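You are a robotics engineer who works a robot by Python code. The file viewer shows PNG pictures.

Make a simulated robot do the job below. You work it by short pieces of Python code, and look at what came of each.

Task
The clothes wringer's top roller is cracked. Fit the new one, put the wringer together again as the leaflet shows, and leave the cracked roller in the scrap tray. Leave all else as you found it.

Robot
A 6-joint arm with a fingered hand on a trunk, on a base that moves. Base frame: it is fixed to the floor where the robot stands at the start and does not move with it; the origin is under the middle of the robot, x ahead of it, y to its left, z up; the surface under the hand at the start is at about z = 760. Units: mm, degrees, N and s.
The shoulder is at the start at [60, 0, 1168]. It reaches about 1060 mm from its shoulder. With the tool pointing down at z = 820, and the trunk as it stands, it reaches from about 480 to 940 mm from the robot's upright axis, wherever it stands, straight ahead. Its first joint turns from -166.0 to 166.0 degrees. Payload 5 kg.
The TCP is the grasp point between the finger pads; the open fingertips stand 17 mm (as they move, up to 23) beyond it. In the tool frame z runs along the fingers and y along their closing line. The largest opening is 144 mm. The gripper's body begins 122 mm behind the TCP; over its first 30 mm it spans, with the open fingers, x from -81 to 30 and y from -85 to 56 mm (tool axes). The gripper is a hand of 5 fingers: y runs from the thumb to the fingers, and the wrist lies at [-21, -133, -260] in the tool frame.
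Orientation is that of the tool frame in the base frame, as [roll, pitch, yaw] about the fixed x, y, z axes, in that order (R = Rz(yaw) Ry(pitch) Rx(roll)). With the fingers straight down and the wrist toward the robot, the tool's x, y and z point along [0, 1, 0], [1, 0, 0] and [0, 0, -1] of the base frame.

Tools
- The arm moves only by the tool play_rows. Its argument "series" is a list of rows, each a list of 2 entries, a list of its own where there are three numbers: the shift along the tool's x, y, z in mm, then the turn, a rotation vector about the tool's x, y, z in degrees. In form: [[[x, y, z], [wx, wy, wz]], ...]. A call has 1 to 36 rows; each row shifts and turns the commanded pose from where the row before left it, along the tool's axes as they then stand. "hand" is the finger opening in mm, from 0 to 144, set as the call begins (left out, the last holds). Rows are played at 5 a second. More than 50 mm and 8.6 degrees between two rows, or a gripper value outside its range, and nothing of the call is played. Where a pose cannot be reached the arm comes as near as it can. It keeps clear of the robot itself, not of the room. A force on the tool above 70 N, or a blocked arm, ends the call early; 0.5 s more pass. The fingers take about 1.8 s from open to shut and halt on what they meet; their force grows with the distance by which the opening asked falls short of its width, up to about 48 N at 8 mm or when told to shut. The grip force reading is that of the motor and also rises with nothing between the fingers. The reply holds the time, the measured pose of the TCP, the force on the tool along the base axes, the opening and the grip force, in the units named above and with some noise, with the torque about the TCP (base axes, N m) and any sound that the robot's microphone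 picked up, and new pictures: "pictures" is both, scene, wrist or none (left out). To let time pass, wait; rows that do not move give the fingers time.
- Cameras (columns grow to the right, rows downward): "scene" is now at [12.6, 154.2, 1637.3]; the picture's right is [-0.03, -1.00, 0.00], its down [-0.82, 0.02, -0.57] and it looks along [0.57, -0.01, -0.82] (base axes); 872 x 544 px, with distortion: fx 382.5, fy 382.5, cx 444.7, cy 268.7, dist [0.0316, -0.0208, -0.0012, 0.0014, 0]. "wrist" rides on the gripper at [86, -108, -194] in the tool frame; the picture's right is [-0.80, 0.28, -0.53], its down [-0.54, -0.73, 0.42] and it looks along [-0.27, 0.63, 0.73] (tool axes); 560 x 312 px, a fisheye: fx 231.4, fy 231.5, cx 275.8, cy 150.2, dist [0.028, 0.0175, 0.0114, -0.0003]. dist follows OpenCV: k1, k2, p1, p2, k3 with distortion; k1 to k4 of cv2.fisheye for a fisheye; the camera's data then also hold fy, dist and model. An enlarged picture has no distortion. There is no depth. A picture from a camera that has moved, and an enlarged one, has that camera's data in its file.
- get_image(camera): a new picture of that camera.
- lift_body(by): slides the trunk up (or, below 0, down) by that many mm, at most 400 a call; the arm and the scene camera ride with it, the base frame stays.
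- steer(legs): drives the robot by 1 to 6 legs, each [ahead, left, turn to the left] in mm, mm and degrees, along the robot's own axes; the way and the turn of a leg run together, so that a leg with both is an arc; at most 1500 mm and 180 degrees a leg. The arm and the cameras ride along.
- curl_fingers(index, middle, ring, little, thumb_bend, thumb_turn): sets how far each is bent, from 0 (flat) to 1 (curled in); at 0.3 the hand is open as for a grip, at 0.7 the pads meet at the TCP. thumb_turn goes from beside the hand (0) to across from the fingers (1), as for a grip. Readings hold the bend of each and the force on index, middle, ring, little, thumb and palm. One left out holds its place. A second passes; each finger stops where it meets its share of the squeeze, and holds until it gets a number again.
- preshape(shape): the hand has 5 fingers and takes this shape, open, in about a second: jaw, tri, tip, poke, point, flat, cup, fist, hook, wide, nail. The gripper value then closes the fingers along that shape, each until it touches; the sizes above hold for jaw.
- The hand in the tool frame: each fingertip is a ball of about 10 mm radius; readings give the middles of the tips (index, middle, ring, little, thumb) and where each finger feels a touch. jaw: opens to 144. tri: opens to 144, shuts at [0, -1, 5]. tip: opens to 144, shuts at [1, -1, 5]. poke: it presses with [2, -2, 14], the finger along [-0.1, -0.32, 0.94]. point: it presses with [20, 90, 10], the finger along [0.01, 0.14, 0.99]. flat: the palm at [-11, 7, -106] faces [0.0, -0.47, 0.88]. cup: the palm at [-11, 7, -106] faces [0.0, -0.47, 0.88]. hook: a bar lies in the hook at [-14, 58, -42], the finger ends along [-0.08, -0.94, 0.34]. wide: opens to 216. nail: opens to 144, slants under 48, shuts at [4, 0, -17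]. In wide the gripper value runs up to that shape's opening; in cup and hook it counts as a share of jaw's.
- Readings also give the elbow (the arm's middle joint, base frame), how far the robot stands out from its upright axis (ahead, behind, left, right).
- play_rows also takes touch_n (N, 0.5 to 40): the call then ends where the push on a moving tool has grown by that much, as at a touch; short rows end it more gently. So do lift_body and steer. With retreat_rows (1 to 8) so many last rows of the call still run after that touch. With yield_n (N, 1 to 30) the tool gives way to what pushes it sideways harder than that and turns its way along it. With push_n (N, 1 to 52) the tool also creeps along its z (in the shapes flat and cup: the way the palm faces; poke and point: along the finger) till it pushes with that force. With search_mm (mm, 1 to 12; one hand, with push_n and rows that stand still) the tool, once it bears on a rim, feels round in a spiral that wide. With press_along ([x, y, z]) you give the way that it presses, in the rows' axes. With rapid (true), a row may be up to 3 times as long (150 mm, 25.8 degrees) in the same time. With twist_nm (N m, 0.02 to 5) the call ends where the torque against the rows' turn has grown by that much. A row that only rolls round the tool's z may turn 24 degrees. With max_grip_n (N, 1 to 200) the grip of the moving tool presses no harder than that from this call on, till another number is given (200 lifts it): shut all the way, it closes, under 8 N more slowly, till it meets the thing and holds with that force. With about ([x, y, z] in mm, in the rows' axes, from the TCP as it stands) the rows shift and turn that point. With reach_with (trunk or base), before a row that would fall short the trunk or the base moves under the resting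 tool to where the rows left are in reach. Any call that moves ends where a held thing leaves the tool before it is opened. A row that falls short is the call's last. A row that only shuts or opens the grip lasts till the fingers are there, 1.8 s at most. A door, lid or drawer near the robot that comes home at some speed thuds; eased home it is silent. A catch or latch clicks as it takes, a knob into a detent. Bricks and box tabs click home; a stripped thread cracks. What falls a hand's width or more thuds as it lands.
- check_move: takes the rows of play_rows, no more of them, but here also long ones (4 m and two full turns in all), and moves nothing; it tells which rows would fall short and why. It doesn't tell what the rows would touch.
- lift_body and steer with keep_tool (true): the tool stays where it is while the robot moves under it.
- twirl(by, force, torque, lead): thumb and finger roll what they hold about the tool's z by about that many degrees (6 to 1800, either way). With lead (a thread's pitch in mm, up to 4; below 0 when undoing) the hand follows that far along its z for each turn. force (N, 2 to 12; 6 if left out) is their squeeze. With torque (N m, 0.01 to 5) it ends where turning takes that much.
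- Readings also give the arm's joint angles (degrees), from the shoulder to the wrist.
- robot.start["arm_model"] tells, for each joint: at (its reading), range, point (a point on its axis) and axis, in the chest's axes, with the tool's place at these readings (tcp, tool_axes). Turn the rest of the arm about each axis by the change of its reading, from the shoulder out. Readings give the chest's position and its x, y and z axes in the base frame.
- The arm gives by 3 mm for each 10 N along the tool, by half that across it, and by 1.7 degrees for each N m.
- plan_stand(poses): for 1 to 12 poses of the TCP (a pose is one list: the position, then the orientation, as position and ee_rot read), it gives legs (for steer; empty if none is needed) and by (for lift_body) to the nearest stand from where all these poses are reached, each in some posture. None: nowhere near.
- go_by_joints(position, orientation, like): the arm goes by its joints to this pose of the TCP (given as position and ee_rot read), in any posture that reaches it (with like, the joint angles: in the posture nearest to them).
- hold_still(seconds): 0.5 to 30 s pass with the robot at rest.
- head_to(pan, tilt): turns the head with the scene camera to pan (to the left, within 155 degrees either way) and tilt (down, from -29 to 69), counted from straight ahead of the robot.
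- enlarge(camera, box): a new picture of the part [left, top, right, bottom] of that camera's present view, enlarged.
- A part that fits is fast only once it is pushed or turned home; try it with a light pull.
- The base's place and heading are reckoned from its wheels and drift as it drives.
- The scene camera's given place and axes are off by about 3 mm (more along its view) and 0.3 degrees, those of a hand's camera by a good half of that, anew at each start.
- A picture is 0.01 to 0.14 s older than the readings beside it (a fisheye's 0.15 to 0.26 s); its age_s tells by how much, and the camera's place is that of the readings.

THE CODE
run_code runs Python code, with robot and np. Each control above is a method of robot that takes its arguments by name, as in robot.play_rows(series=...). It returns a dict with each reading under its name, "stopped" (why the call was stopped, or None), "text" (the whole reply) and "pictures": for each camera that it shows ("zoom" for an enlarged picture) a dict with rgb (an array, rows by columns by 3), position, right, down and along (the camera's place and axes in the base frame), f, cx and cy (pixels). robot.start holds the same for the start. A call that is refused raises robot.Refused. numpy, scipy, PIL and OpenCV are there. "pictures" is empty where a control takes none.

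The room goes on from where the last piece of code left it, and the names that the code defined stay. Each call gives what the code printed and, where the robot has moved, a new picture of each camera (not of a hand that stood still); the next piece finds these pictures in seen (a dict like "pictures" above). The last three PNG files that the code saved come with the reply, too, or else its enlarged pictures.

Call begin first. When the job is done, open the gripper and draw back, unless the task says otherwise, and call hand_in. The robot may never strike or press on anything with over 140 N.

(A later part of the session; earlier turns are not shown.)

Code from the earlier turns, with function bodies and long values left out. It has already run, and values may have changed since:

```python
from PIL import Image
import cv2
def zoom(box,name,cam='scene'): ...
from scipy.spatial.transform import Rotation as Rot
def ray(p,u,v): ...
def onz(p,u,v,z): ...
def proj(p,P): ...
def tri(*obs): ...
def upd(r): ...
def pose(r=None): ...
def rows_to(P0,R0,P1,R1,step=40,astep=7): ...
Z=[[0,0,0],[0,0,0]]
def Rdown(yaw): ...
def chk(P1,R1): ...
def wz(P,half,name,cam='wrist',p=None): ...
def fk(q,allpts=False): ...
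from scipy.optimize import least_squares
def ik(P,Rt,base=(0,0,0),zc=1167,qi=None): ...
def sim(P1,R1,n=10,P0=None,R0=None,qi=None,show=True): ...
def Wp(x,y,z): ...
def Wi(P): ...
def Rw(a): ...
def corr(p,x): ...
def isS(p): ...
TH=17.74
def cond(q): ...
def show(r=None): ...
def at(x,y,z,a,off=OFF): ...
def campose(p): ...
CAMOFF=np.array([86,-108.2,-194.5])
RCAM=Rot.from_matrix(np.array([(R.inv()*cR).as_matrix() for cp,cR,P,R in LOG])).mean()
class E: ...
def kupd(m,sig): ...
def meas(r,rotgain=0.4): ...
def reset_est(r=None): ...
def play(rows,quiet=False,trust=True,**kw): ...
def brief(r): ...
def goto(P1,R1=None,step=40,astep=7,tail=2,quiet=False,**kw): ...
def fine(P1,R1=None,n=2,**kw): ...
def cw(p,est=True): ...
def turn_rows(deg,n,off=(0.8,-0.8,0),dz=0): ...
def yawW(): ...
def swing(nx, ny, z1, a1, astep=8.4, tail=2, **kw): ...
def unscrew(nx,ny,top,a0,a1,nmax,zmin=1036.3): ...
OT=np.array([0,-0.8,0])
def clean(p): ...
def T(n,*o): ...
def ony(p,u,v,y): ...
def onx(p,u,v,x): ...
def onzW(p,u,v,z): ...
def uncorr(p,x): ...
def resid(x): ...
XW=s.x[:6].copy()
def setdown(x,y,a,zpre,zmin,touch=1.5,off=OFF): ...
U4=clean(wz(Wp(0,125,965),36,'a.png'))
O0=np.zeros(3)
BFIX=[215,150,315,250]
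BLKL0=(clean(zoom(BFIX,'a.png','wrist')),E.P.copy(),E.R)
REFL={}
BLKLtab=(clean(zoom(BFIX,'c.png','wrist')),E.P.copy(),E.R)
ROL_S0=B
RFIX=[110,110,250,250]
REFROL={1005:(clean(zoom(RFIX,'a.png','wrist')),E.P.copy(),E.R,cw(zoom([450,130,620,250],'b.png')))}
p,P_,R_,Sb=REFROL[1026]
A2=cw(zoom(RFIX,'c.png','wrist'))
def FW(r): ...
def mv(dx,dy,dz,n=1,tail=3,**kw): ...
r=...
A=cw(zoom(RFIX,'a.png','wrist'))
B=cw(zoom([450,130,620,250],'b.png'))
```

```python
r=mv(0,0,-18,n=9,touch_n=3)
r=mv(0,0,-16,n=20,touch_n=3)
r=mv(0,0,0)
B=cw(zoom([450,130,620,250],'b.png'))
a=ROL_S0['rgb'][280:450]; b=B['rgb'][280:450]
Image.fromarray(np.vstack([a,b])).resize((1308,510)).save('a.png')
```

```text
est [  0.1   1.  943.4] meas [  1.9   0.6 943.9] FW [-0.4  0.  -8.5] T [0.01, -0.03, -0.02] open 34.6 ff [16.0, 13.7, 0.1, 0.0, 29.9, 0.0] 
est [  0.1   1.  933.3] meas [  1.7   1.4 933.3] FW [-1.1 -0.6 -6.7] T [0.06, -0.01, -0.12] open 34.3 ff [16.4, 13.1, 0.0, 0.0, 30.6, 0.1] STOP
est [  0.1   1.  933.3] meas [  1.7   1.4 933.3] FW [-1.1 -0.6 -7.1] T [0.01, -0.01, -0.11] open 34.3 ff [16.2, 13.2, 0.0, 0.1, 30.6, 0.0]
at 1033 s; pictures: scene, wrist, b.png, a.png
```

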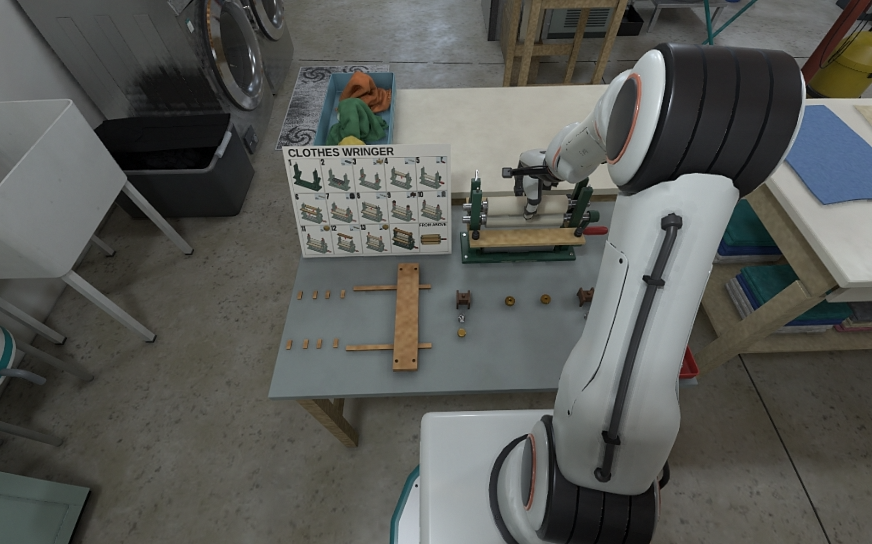

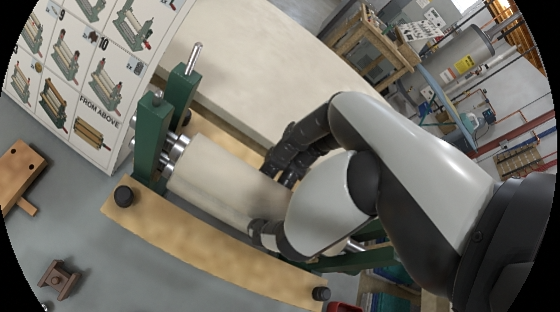

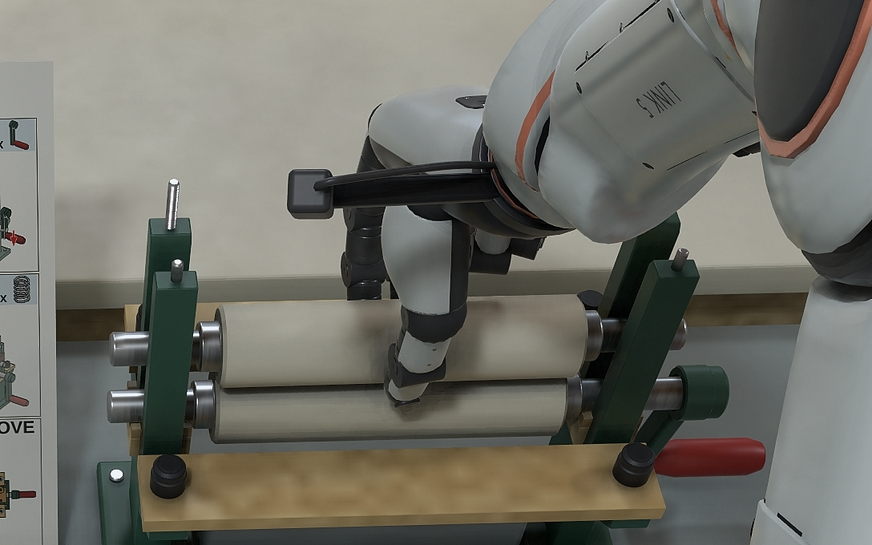

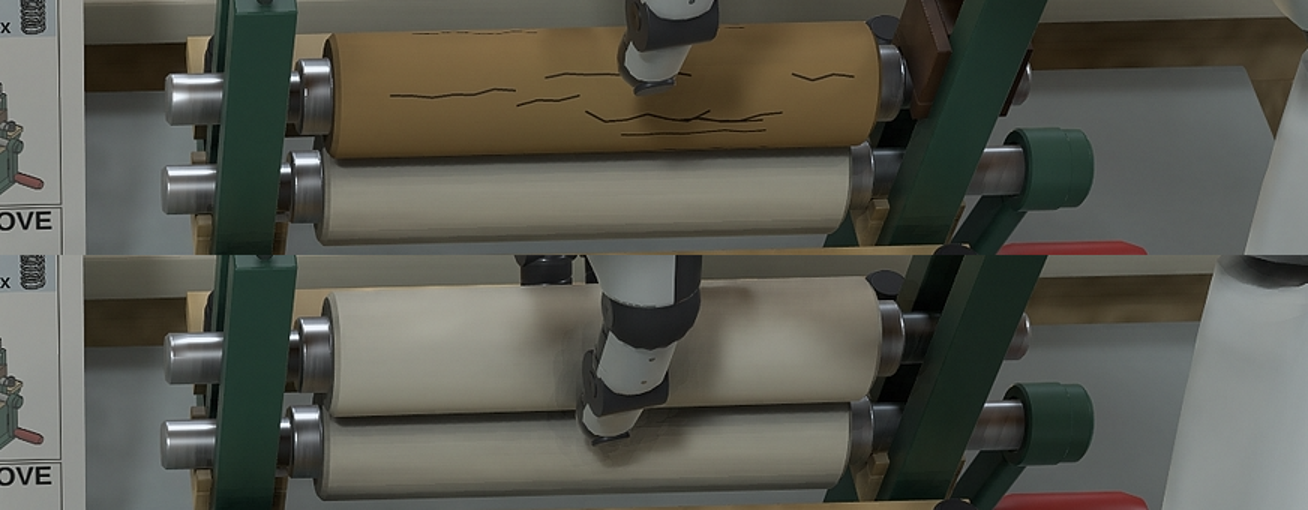

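```python
r=play([[[0,0,0],[0,0,0.3]],Z,Z,Z],trust=False)
for i in range(5):
    r=mv(-0.15,0,-0.7,tail=4)
    if FW(r)[2]>-1.5: break
r=play([Z]*3,hand=72,trust=False)
r=goto(E.P+[0,0,70],step=10,tail=4)
reset_est()
B=cw(zoom([450,130,620,250],'b.png'))
a=ROL_S0['rgb'][280:450]; b=B['rgb'][280:450]
Image.fromarray(np.vstack([a,b])).resize((1308,510)).save('a.png')
```

```text
t1033.9 est [  0.1   1.  933.3] meas [  1.7   1.4 933.3] rot [179.9   -0.5   90.06] F [-0.86, -0.79, -7.63] T [0.04, 0.01, -0.11] open 34.3 grip 31.5 ff [16.3, 13.2, 0.0, 0.1, 30.6, 0.1]  
est [ -0.1   1.  932.6] meas [  1.7   1.4 933.3] FW [-1.2 -1.4 -7.5] T [0.01, -0.03, -0.08] open 34.3 ff [16.4, 13.3, 0.1, 0.1, 30.9, 0.0] 
est [ -0.2   1.  931.9] meas [  1.7   1.1 933.2] FW [-1.1  1.2 -4.9] T [0.02, -0.03, -0.06] open 34.3 ff [16.6, 13.3, 0.1, 0.0, 30.7, 0.0] 
est [ -0.4   1.  931.2] meas [  1.8   1.2 933.2] FW [-1.2  0.4 -3.9] T [0.08, 0.02, -0.1] open 34.3 ff [16.7, 13.4, 0.1, 0.0, 30.8, 0.0] 
est [ -0.5   1.  930.5] meas [  1.8   1.2 933. ] FW [-1.2 -0.4 -1.4] T [0.04, -0.01, -0.1] open 34.3 ff [16.8, 13.5, 0.0, 0.0, 30.8, 0.0] 
t1040.7 est [ -0.5   1.  930.5] meas [  1.7   1.6 933.2] rot [179.9   -0.3   90.26] F [-0.21, -0.28, -1.22] T [0.01, -0.01, 0.03] open 71.3 grip 0.1 ff [0.0, 0.1, 0.0, 0.0, 0.0, 0.0]  
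t1043.0 est [   0.9     0.23 1000.78] meas [   1.5   -0.6 1000.3] rot [179.9   -0.3   89.66] F [-0.33, 0.43, -0.18] T [0.02, -0.01, 0.04] open 71.3 grip 0.0 ff [0.1, 0.0, 0.0, 0.0, 0.1, 0.0]
at 1043 s; pictures: scene, wrist, b.png, a.png
```

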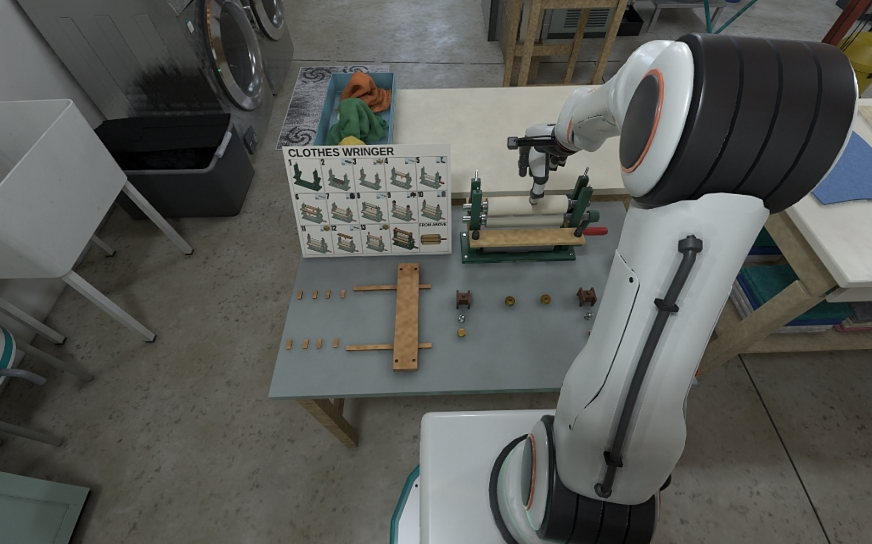

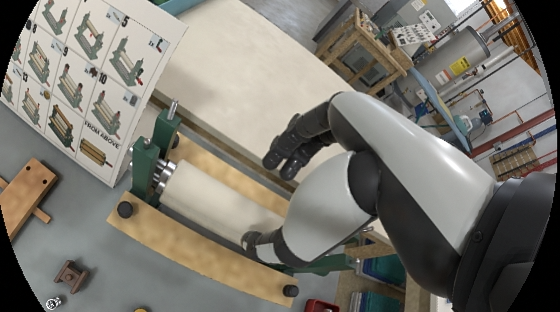

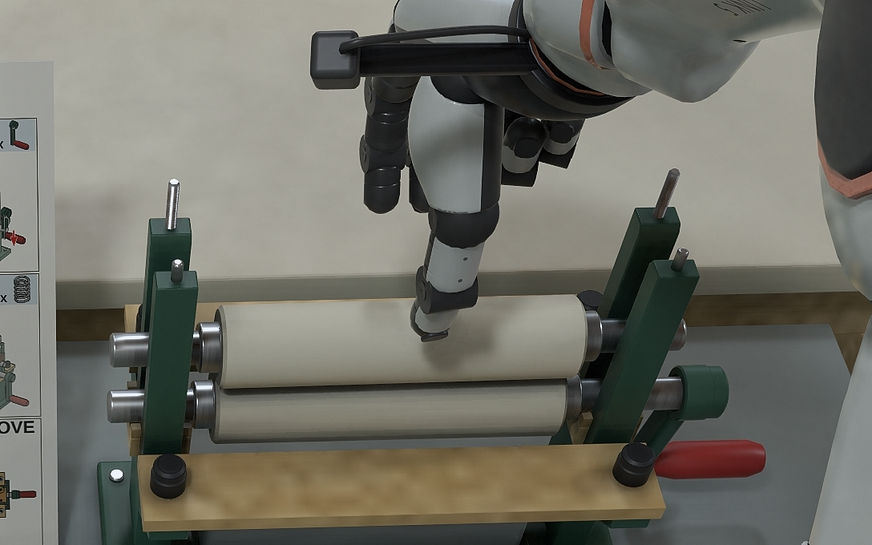

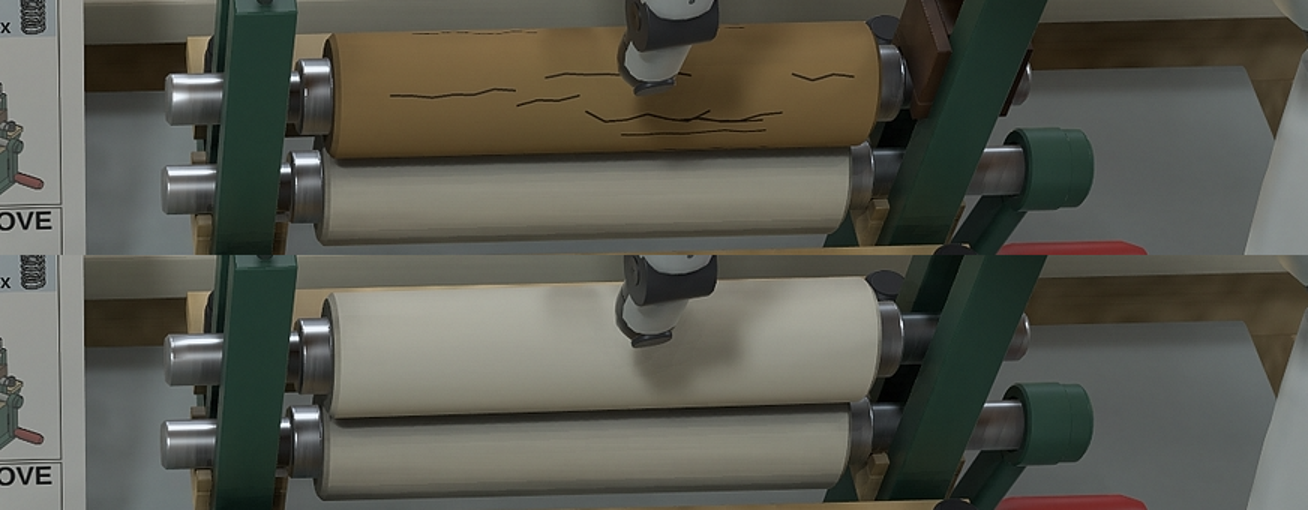

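```python
def side(a,b,name):
    Image.fromarray(np.hstack([a['rgb'],b['rgb']])).save(name)
def back_to(tab,hand,dz=0,hover=45):
    p,P,R=tab
    r=goto(P+[0,0,hover+25],R,hand=hand)
    r=fine(P+[0,0,hover],R,n=2)
    r=goto(P+[0,0,dz+2],R,step=3,touch_n=2)
    if r['stopped']: return r
    r=fine(P+[0,0,dz],R,n=1)
    return r
r=goto(*at(0,0,1075,90,OT))
r=goto(*at(-100,120,1080,20,OT),hand=44)
r=goto(*at(-180,165,1050,0,O0))
r=back_to(BLKLtab,44,dz=-0.6)
A=clean(zoom(BFIX,'b.png','wrist')); side(BLKLtab[0],A,'a.png')
```

```text
t1044.0 est [   0.81    1.51 1074.36] meas [   0.9    2.5 1074.3] rot [-180.      0.1    90.36] F [-0.35, 0.31, 1.06] T [0.01, 0.0, -0.01] open 71.3 grip 0.0 ff [0.0, 0.0, 0.0, 0.0, 0.1, 0.0]  
t1047.4 est [ -99.36  118.74 1080.52] meas [ -99.1  118.3 1080.7] rot [180.    -0.2   20.16] F [-0.2, 0.06, -0.14] T [0.0, -0.04, 0.01] open 44.3 grip 0.0 ff [0.1, 0.1, 0.0, 0.1, 0.1, 0.0]  
t1048.9 est [-180.08  165.   1050.17] meas [-180.2  164.1 1049.6] rot [179.9    0.     0.26] F [-0.91, -0.1, 0.01] T [-0.01, 0.01, 0.02] open 44.6 grip 0.0 ff [0.0, 0.0, 0.0, 0.0, 0.1, 0.0]  
t1050.4 est [-180.07  165.25  865.19] meas [-179.9  165.1  864.9] rot [179.9    0.     0.26] F [0.62, 0.11, -1.29] T [0.03, 0.0, 0.0] open 44.6 grip 0.0 ff [0.1, 0.0, 0.0, 0.0, 0.0, 0.0]  
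t1052.1 est [-179.78  165.    840.18] meas [-179.8  164.3  840.5] rot [179.9    0.1   -0.34] F [-0.14, 0.25, -0.27] T [-0.01, -0.01, 0.01] open 44.6 grip 0.0 ff [0.0, 0.1, 0.0, 0.0, 0.0, 0.0]  
t1055.7 est [-179.81  164.98  796.5 ] meas [-180.5  164.5  795.9] rot [180.     0.3    0.06] F [-0.29, 0.01, 0.01] T [0.02, -0.01, 0.0] open 44.6 grip 0.0 ff [0.0, 0.0, 0.0, 0.0, 0.0, 0.1]  
t1056.6 est [-179.99  165.06  794.48] meas [-180.8  164.7  794. ] rot [180.     0.3    0.06] F [-0.11, -0.53, -0.23] T [0.0, -0.01, 0.0] open 44.6 grip 0.1 ff [0.0, 0.1, 0.0, 0.0, 0.0, 0.2]
at 1057 s; pictures: scene, wrist, b.png, a.png
```

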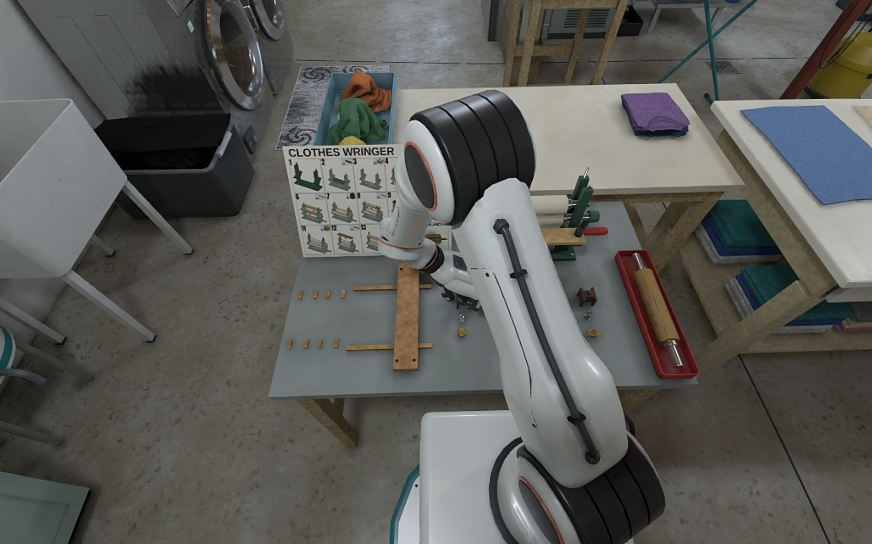

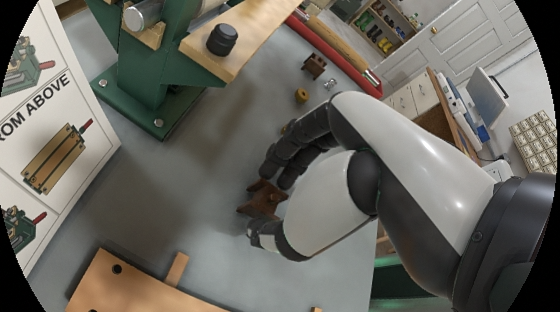

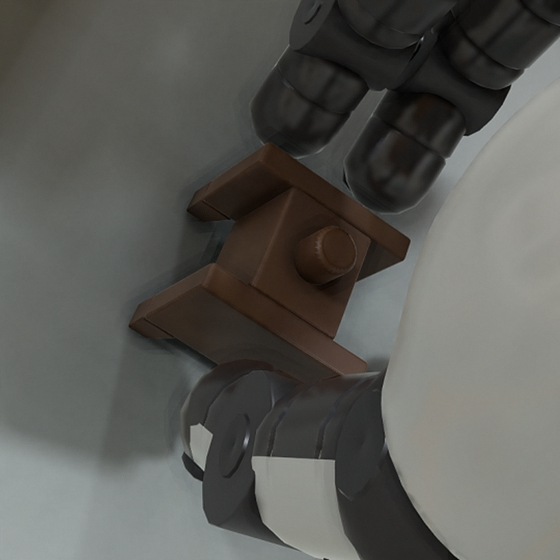

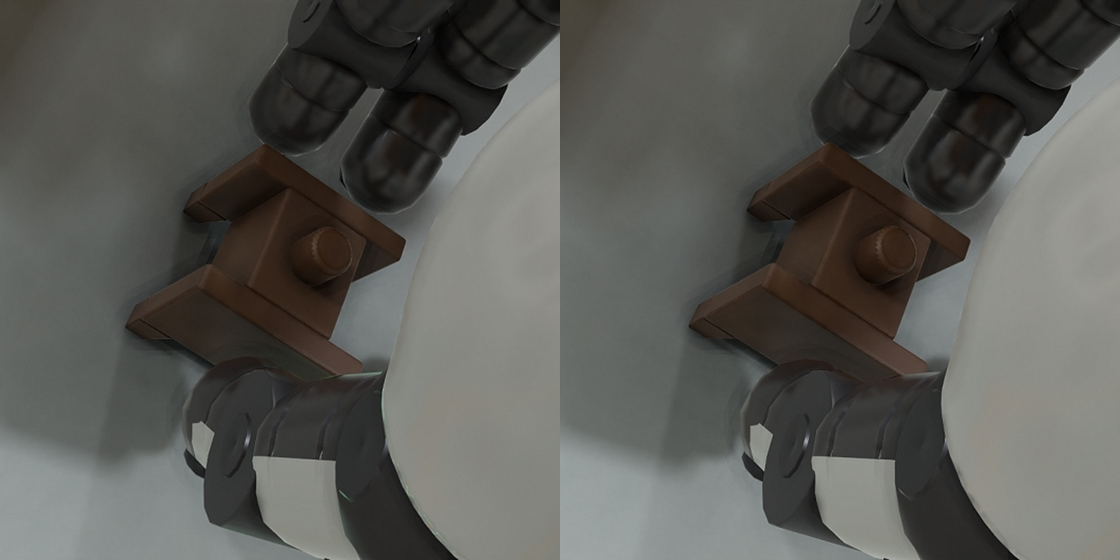

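```python
r=play([[[-0.5,0,0],[0,0,0]],Z,Z],trust=False,quiet=True)
r=play([Z]*4,hand=0,max_grip_n=10,trust=False); show()
r=goto(E.P+[0,0,40],step=8); assert r['opening']>25
r=goto(*at(-180,165,1085,0,O0),step=25)
p,P,R=REFL[1040]
r=goto(P+[0,0,45],R,step=25)
r=fine(P+[0,0,32],R,n=2)
r=goto(P+[0,0,4],R,step=2,touch_n=2); assert not r['stopped']
r=fine(P,R,n=2,step=2)
A=clean(zoom(BFIX,'b.png','wrist')); side(p,A,'a.png'); print(Wi(P))
```

```text
t1059.0 est [-180.49  165.06  794.48] meas [-180.8  164.7  794. ] rot [180.     0.3    0.06] F [-0.22, -0.24, 0.29] T [-0.01, 0.03, 0.02] open 33.2 grip 9.4 ff [5.0, 3.3, 0.0, 0.0, 8.3, 0.0]  
W [-180.79  164.7   794.  ] yaw 0.1 tips [12.2, 24.7, 4.5] [0.5, -27.0, 4.0] touch [[11.8, 16.3, 5.8], [-13.3, 16.8, 5.0], None, None, [0.0, -17.9, 3.9]] mean [-0.22, -0.24, 0.29] q [-27.1, 42.3, 0.0, 110.7, -58.6, 63.1, 132.6]
t1060.8 est [-180.74  165.12  834.43] meas [-182.5  165.7  833.9] rot [180.     0.3    0.06] F [0.25, -0.07, 0.06] T [-0.03, 0.01, -0.01] open 33.2 grip 10.5 ff [5.1, 3.3, 0.0, 0.0, 8.3, 0.1]  
t1063.6 est [-180.46  164.53 1084.99] meas [-180.5  162.8 1084.8] rot [-179.9     0.3     0.06] F [0.1, 0.41, 0.66] T [-0.03, 0.01, 0.0] open 31.2 grip 9.6 ff [5.4, 3.3, 0.1, 0.1, 8.7, 0.0]  
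t1065.7 est [   0.63  129.87 1086.08] meas [   0.7  130.  1086.4] rot [179.9   -0.2    0.36] F [1.22, 0.21, 0.01] T [0.02, -0.04, -0.02] open 31.1 grip 9.9 ff [5.6, 3.4, 0.0, 0.0, 8.8, 0.0]  
t1067.4 est [   0.81  130.11 1072.54] meas [   1.7  130.4 1072.8] rot [-180.      0.3    -0.04] F [0.14, 0.02, -0.18] T [-0.02, 0.02, 0.01] open 31.1 grip 10.7 ff [5.5, 3.3, 0.1, 0.0, 8.9, 0.0]  
t1070.8 est [   0.77  130.   1044.47] meas [   0.1  129.4 1044.4] rot [-179.7    -0.2    -0.14] F [0.29, 0.25, 0.03] T [-0.02, 0.0, -0.01] open 31.1 grip 9.8 ff [5.5, 3.3, 0.0, 0.0, 8.9, 0.0]  
t1072.8 est [   0.88  130.26 1040.45] meas [   0.8  129.4 1039.7] rot [179.8    0.     0.46] F [0.05, -0.06, -0.34] T [0.0, -0.02, -0.03] open 31.1 grip 9.8 ff [5.5, 3.3, 0.1, 0.0, 8.8, 0.0]  
[   0.81  130.11 1040.54]
at 1073 s; pictures: scene, wrist, b.png, a.png
```

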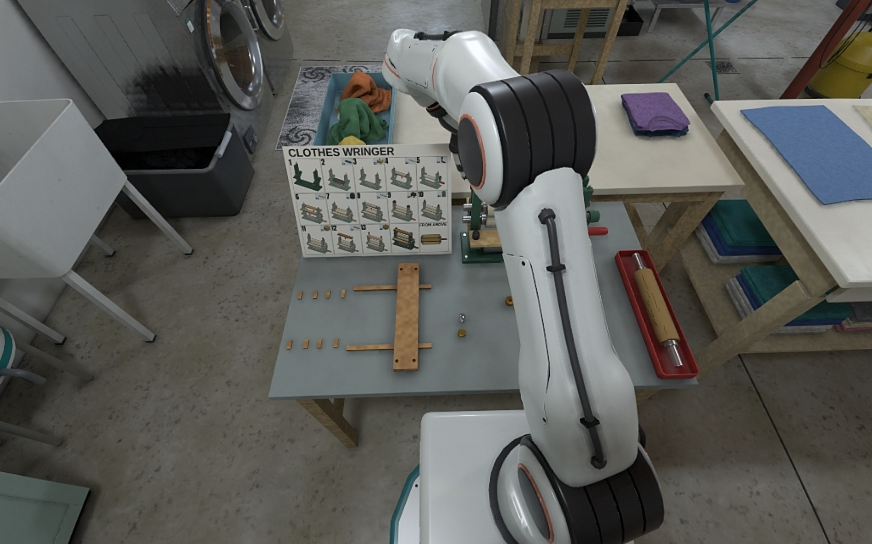

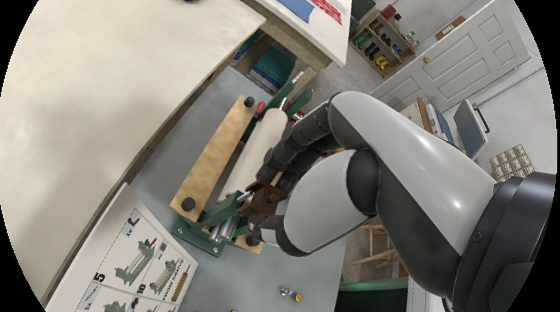

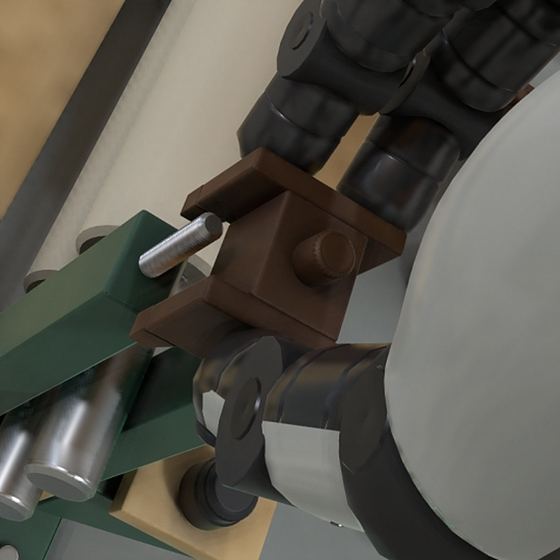

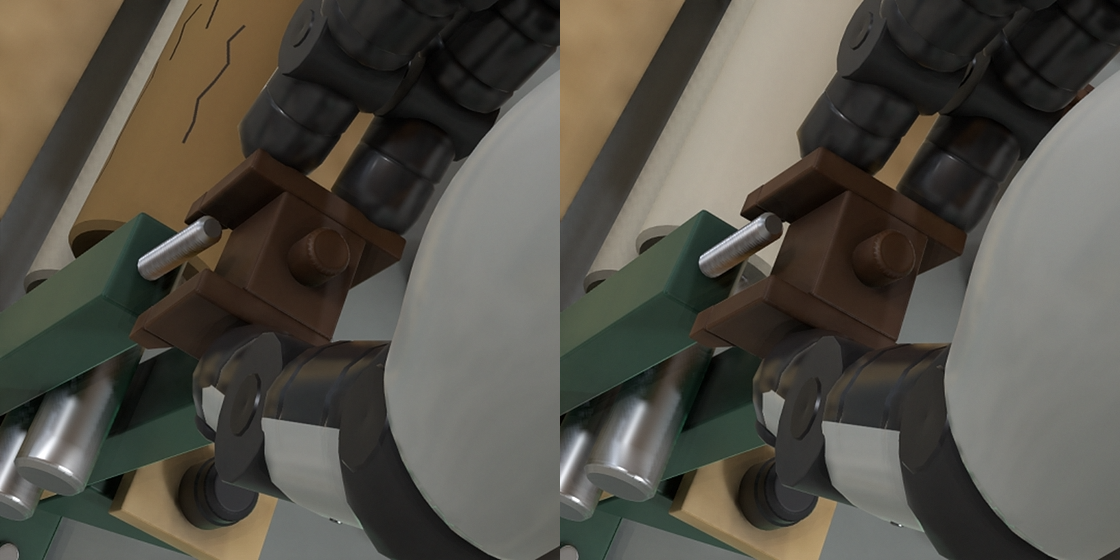

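```python
r=mv(0,0,-12,n=16,touch_n=2)
if not r['stopped']:
    A=clean(zoom(BFIX,'a.png','wrist'))
    r=mv(0,0,-18,n=18,touch_n=2)
A=clean(zoom(BFIX,'b.png','wrist'))
```

```text
est [   0.9  130.3 1034.5] meas [   1.   130.4 1034.5] FW [-0.3  0.3 -0.5] T [0.02, -0.02, 0.04] open 29.8 ff [4.8, 4.1, 0.0, 0.0, 9.0, 0.0] STOP
at 1076 s; pictures: scene, wrist, b.png
```

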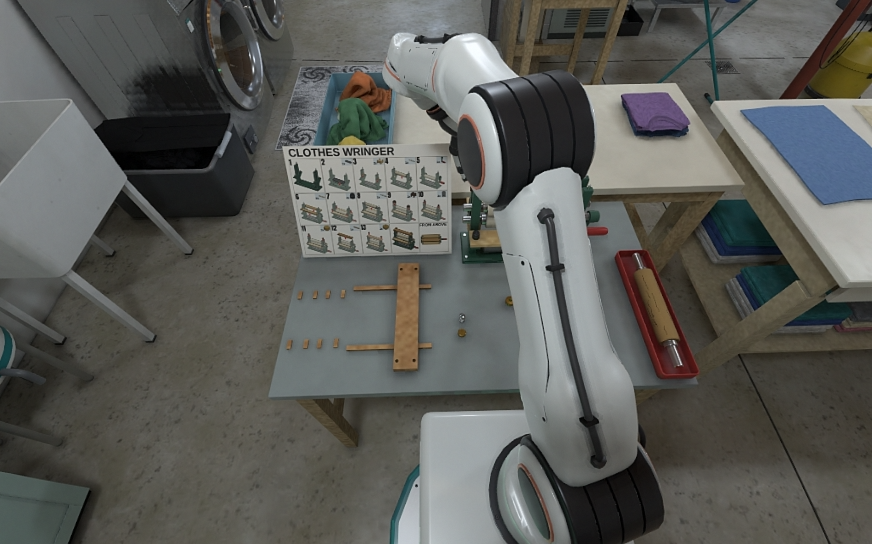

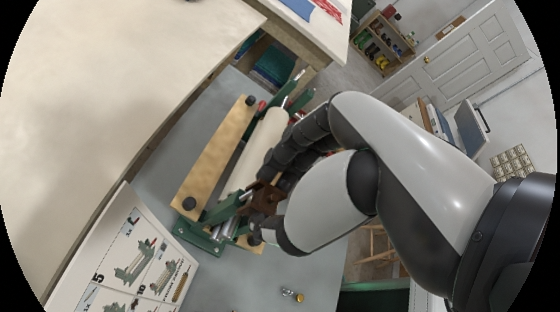

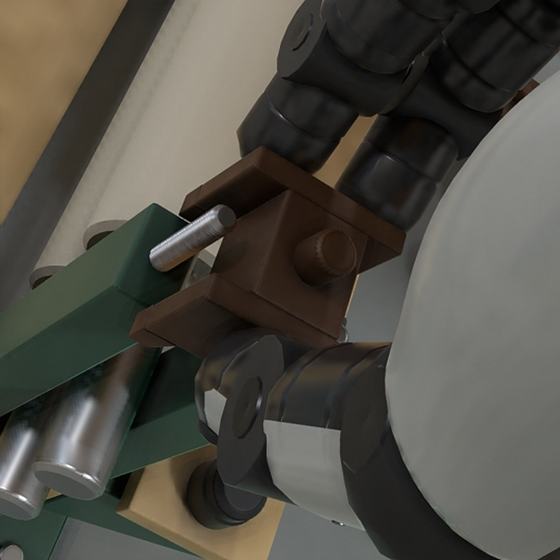

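```python
def crop(p,box,s=3,g=0.6):
    im=p['rgb'][box[1]:box[3],box[0]:box[2]].astype(np.float32)/255
    im=(np.clip(im,0,1)**g*255).astype(np.uint8)
    return cv2.resize(im,None,fx=s,fy=s,interpolation=cv2.INTER_CUBIC)
Atouch=A
r=mv(0,0,2)
A=clean(zoom(BFIX,'b.png','wrist'))
bx=(100,130,420,370)
Image.fromarray(crop(REFL[1030][0],bx)).save('a.png'); Image.fromarray(crop(Atouch,bx)).save('b.png')
```

```text
est [   0.9  130.3 1036.5] meas [   1.5  129.5 1035.4] FW [-0.1  0.1 -0.3] T [-0.02, -0.01, 0.0] open 29.7 ff [5.0, 4.0, 0.0, 0.0, 9.0, 0.1]
at 1077 s; pictures: scene, wrist, a.png, b.png
```

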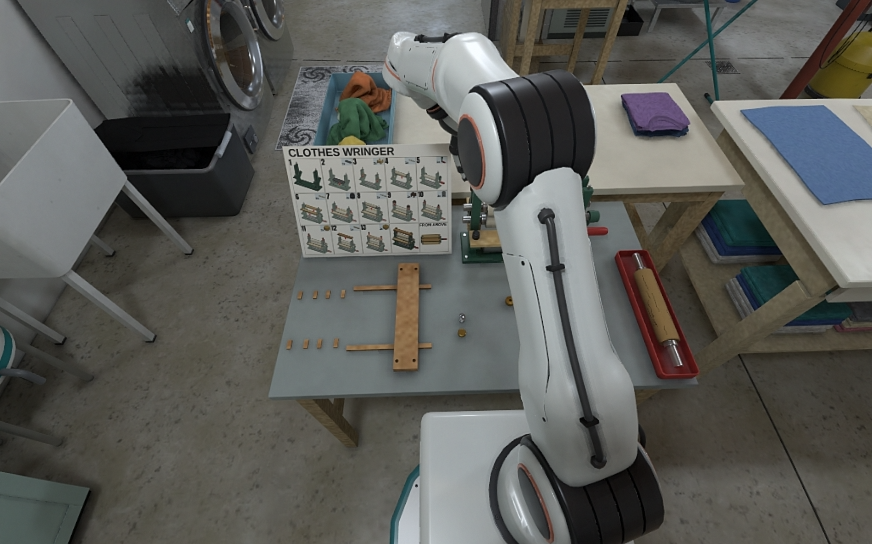

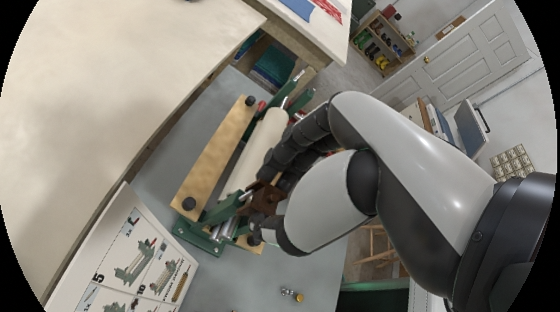

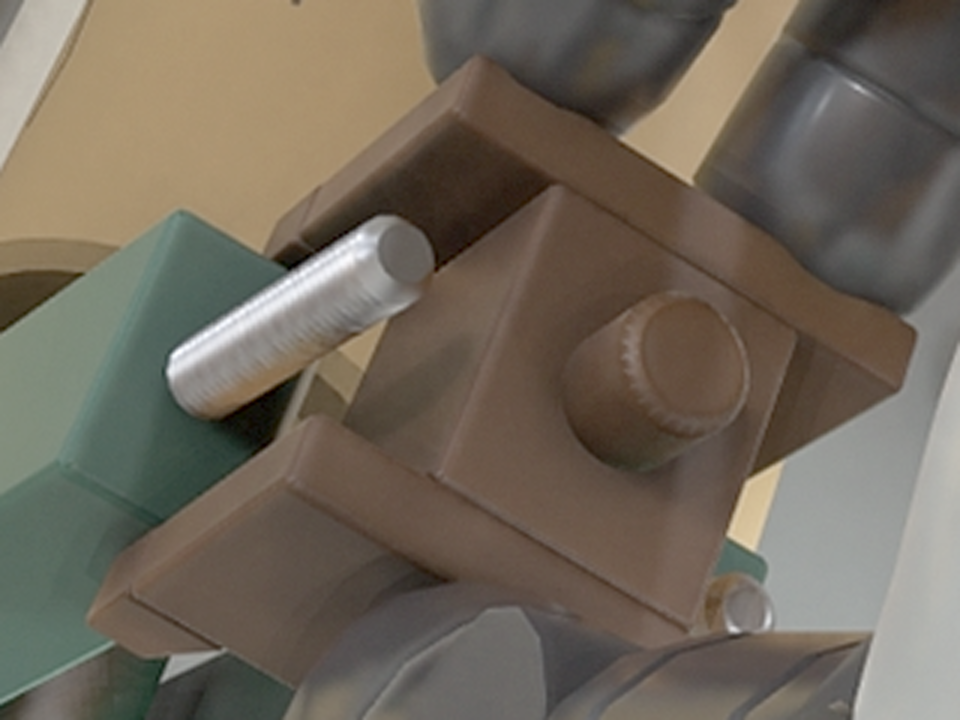

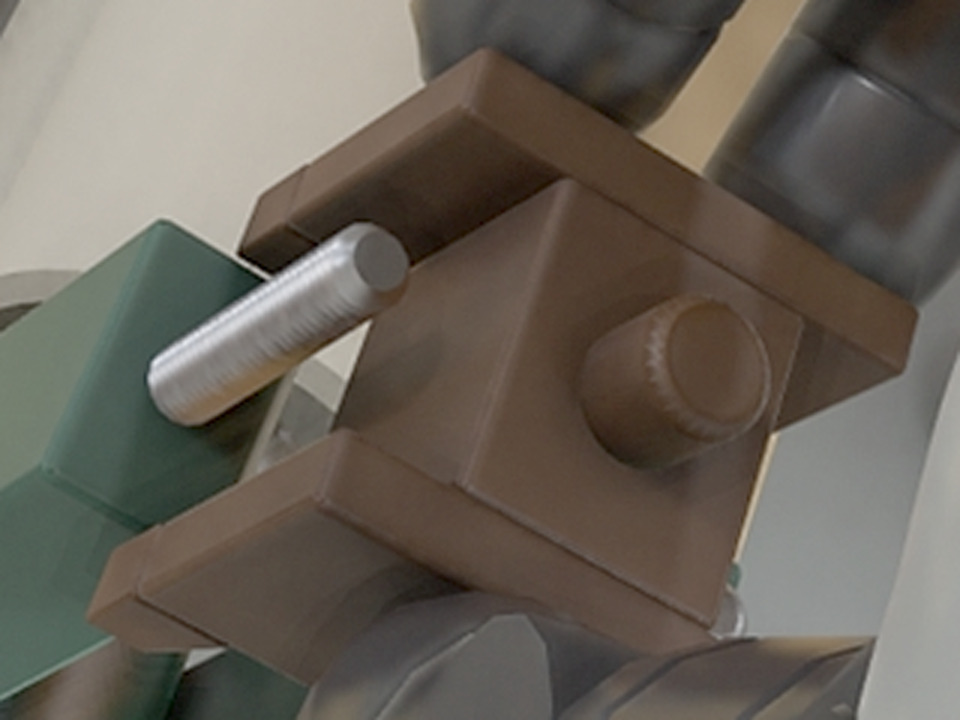

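```python
def toolcam(p):
    q=dict(p); Rc=RCAM.as_matrix(); q['position']=CAMOFF.copy(); q['right'],q['down'],q['along']=Rc.T
    return corr(q,XW)
def pnp(p,pts,uv,x0=None):
    tc=toolcam(p); pts=np.array(pts,float); uv=np.array(uv,float)
    f=lambda x:(proj(tc,Rot.from_rotvec(np.radians(x[3:])).apply(pts)+x[:3])-uv).ravel()
    s_=least_squares(lambda x:np.r_[f(x),x[2]*0.15],np.zeros(6) if x0 is None else x0)
    return s_.x,np.abs(f(s_.x)).max()
BM=[(18.5,17,0),(18.5,12.3,0),(-18.5,17,0),(-18.5,12.3,0),(18.5,-12.3,0),(18.5,-17,0),(18.5,-17,33.5)]
cv=lambda L:[(100+u/3,130+v/3) for u,v in L]
xa,e=pnp(REFL[1030][0],BM,cv([(478,56),(452,106),(917,330),(899,387),(308,418),(287,478),(88,620)]));print(xa,e)
xb,e=pnp(Atouch,BM+[(18.5,12.3,33.5)],cv([(487,48),(463,103),(919,313),(903,370),(337,430),(320,497),(88,618),(238,255)]));print(xb,e)
for x in (xa,xb):
    print(Rot.from_rotvec(np.radians(x[3:])).apply([(16,12.3,33.5),(-16,12.3,33.5),(16,-12.3,33.5),(-16,-12.3,33.5)])+x[:3])
# post top in the tool frame
for p,z,L in [(REFL[1030][0],1030.3-1002,[(181,210),(60,463)]),(Atouch,1034.5-1002,[(161,219),(43,469)])]:
    print([onz(toolcam(p),u,v,z) for u,v in cv(L)])
```

```text
[ 0.6  -0.32  1.2   0.67 -3.31  2.52] 1.4968036282154458
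[ 0.3  -0.6  -0.81  0.38  0.73 -0.97] 1.4946322999429924
[[ 14.09  12.23  35.7 ]
 [-17.82  10.84  33.84]
 [ 15.18 -12.35  35.44]
 [-16.74 -13.74  33.58]]
[[ 16.92  11.21  32.56]
 [-15.07  11.74  32.97]
 [ 16.51 -13.39  32.4 ]
 [-15.49 -12.85  32.81]]
[array([25.89,  9.64, 28.3 ]), array([ 26.26, -11.2 ,  28.3 ])]
[array([25.86, 10.43, 32.5 ]), array([ 26.07, -10.35,  32.5 ])]
at 1077 s; pictures: none, as the robot has not moved
```

```python
r=play([[[-0.9,0.9,0],[0,0,0.8]],Z,Z,Z],trust=False)
r=mv(0,0,-9,n=12,touch_n=2)
A=clean(zoom(BFIX,'a.png','wrist'))
if not r['stopped']:
    r=mv(0,0,-18,n=18,touch_n=2)
A=clean(zoom(BFIX,'b.png','wrist'))
```

```text
t1077.4 est [  -0.02  129.35 1036.5 ] meas [  -0.6  127.7 1036.1] rot [179.6    0.1   -0.54] F [0.01, 0.3, -0.3] T [0.0, 0.0, 0.03] open 29.7 grip 9.8 ff [4.9, 4.1, 0.0, 0.0, 9.0, 0.0]  
est [  -0.   129.4 1027.5] meas [  -1.   128.6 1027.8] FW [ 0.1 -0.3 -0. ] T [0.01, -0.02, 0.01] open 30.3 ff [4.9, 4.6, 0.0, 0.1, 9.5, 0.1] 
est [  -0.   129.4 1009.5] meas [   0.2  127.7 1010.6] FW [ 0.1  0.6 -0.5] T [0.04, 0.04, -0.02] open 29.8 ff [4.7, 4.1, 0.0, 0.0, 9.1, 0.0]
at 1085 s; pictures: scene, wrist, a.png, b.png
```

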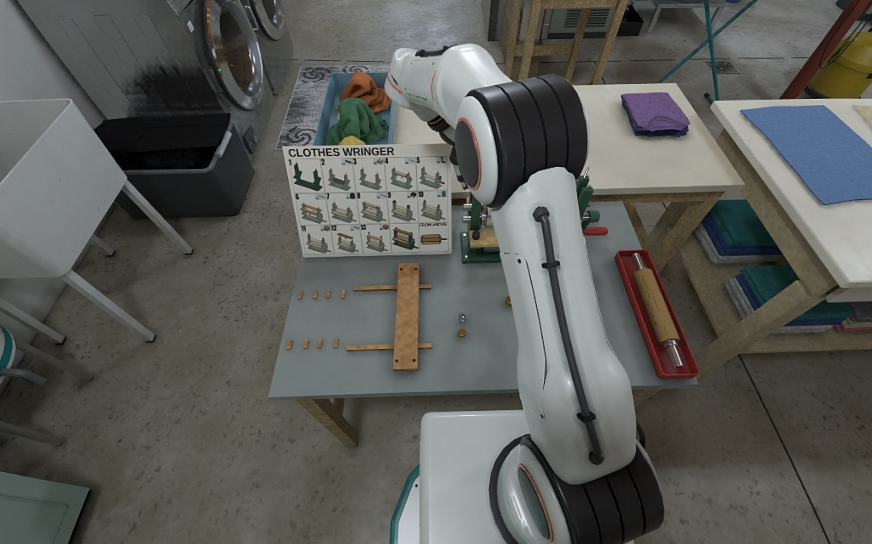

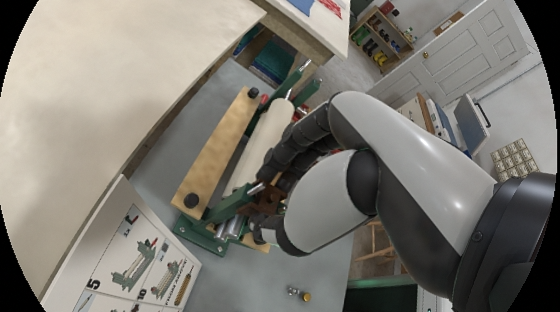

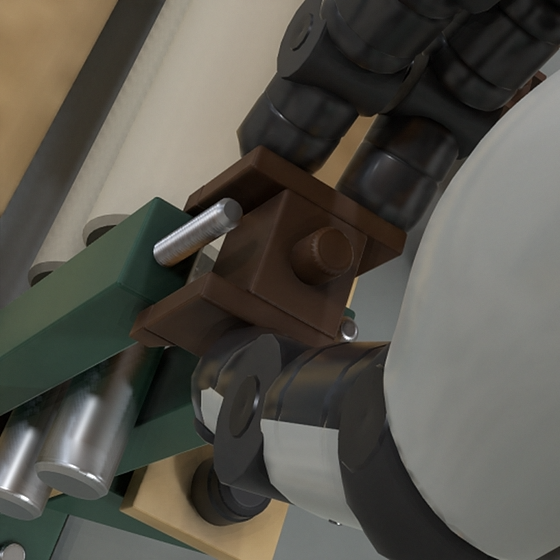

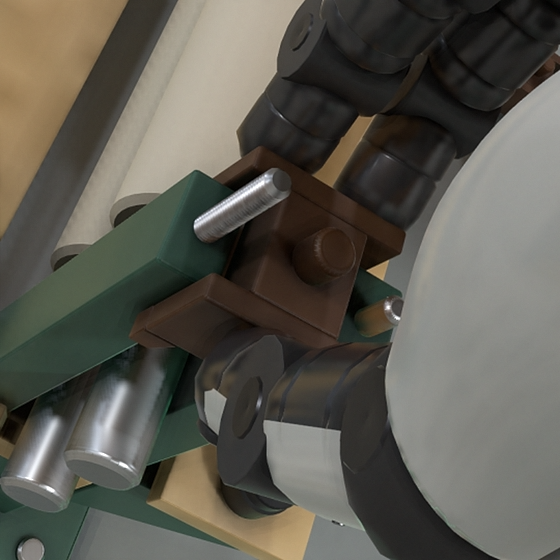

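```python
r=mv(0,0,-26,n=16,touch_n=2.5)
if not r['stopped']:
    r=mv(0,0,-20,n=25,touch_n=2.5)
r=mv(0,0,0); show()
A=clean(zoom(BFIX,'b.png','wrist')); side(BLKL0[0],A,'a.png')
```

```text
est [ -0.  129.4 983.5] meas [  0.3 129.5 983.3] FW [0.3 0.3 0. ] T [0.0, 0.0, -0.05] open 30.0 ff [5.1, 3.8, 0.0, 0.0, 9.2, 0.0] 
est [ -0.  129.4 967.4] meas [  0.3 127.7 967.4] FW [0.5 0.4 0.5] T [0.01, -0.01, 0.0] open 30.0 ff [6.5, 4.0, 0.0, 0.0, 9.6, 0.1] STOP
est [ -0.  129.4 967.4] meas [  0.4 127.6 967.4] FW [-0.2  0.7  0.3] T [0.01, 0.02, 0.01] open 30.0 ff [6.3, 4.1, 0.1, 0.1, 9.6, 0.0] 
W [  0.43 127.62 967.4 ] yaw -0.6 tips [12.5, 24.0, 6.3] [-0.1, -27.0, 3.8] touch [[10.8, 17.2, 7.0], [-13.3, 17.0, 4.5], None, None, [-0.1, -18.3, 3.8]] mean [-0.36, 0.62, 0.33] q [-17.1, 42.8, 0.0, 77.3, -63.4, 90.6, 94.8]
at 1095 s; pictures: scene, wrist, b.png, a.png
```

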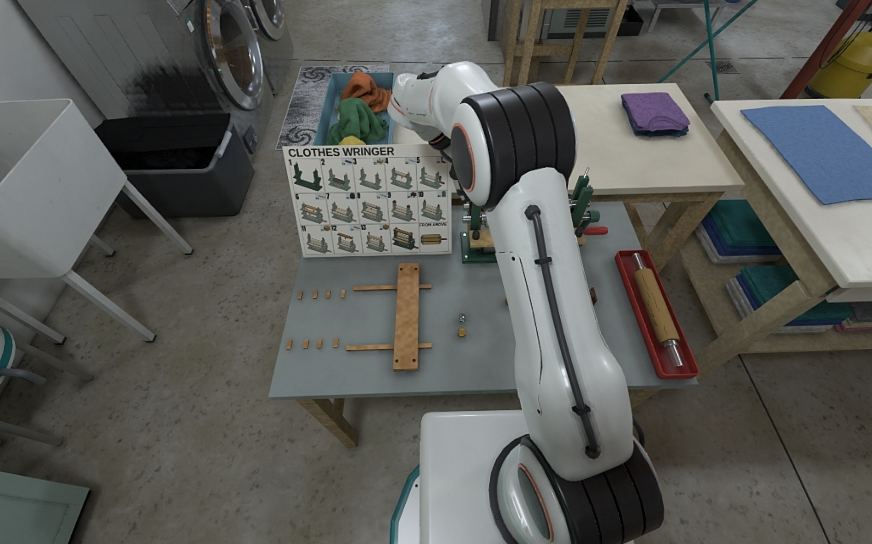

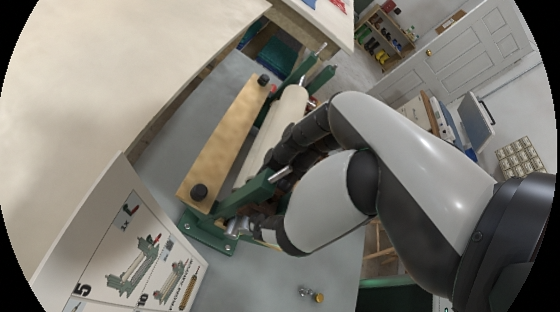

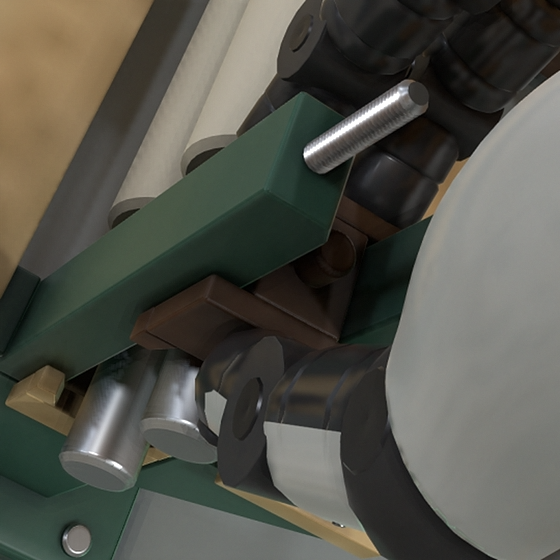

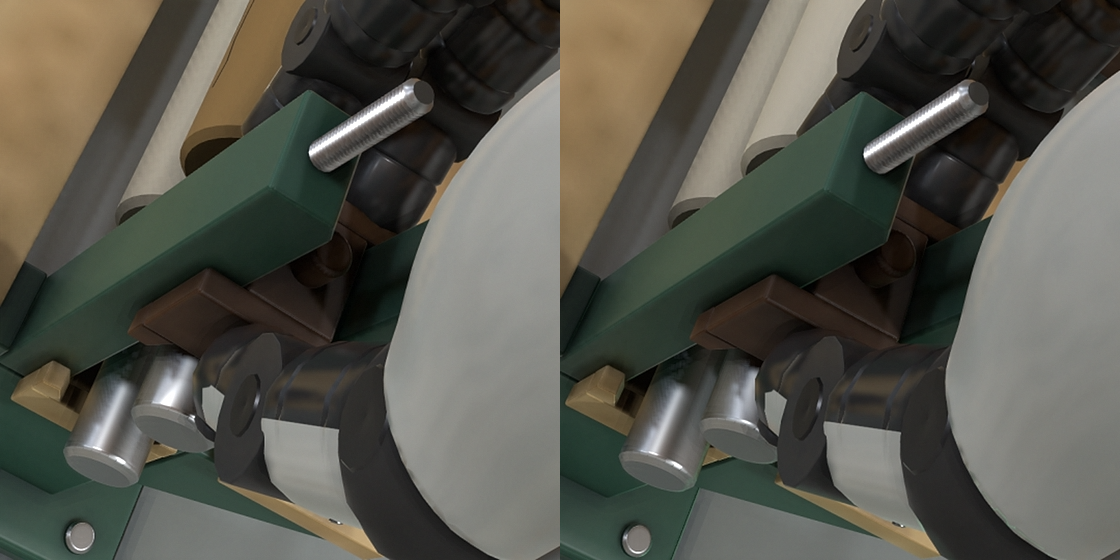

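```python
r=mv(0,0,0.8)
r=play([Z]*2,hand=37,trust=False)
r=goto(E.P+[0,0,20],step=3)
r=goto(*at(0,129.4,1060,0,O0),step=10)
r=fine(*at(-30,150,1060,10),n=2)
A=clean(wz(Wp(0,125,965),36,'b.png')); side(U4,A,'a.png')
```

```text
est [ -0.  129.4 968.2] meas [ -0.4 128.7 968.5] FW [ 0.1  0.2 -0.2] T [-0.02, 0.0, 0.0] open 29.7 ff [5.1, 4.1, 0.1, 0.0, 9.3, 0.0] 
t1097.4 est [ -0.02 129.35 968.2 ] meas [  0.7 130.4 969.3] rot [179.7    0.1   -0.64] F [-0.36, 0.94, 0.18] T [0.01, -0.02, 0.05] open 34.9 grip 0.1 ff [2.3, 0.0, 0.0, 0.1, 0.0, 0.0]  
t1099.3 est [  0.08 129.41 988.48] meas [  0.6 128.4 989.4] rot [179.7    0.1   -0.64] F [0.15, -0.3, -0.34] T [-0.02, 0.01, 0.02] open 36.6 grip 0.0 ff [0.1, 0.0, 0.0, 0.1, 0.0, 0.1]  
t1101.4 est [  -0.05  129.44 1060.36] meas [  -0.2  129.5 1060.4] rot [-179.9     0.      0.06] F [-0.24, 0.07, 0.59] T [0.0, -0.03, -0.01] open 36.6 grip 0.1 ff [0.1, 0.0, 0.0, 0.1, 0.0, 0.0]  
t1103.4 est [ -30.35  149.13 1060.  ] meas [ -30.2  148.  1059.8] rot [-180.     -0.1     9.86] F [-0.07, -0.37, 0.18] T [-0.01, -0.03, -0.04] open 36.6 grip 0.2 ff [0.0, 0.0, 0.0, 0.1, 0.0, 0.1]
at 1103 s; pictures: scene, wrist, b.png, a.png
```

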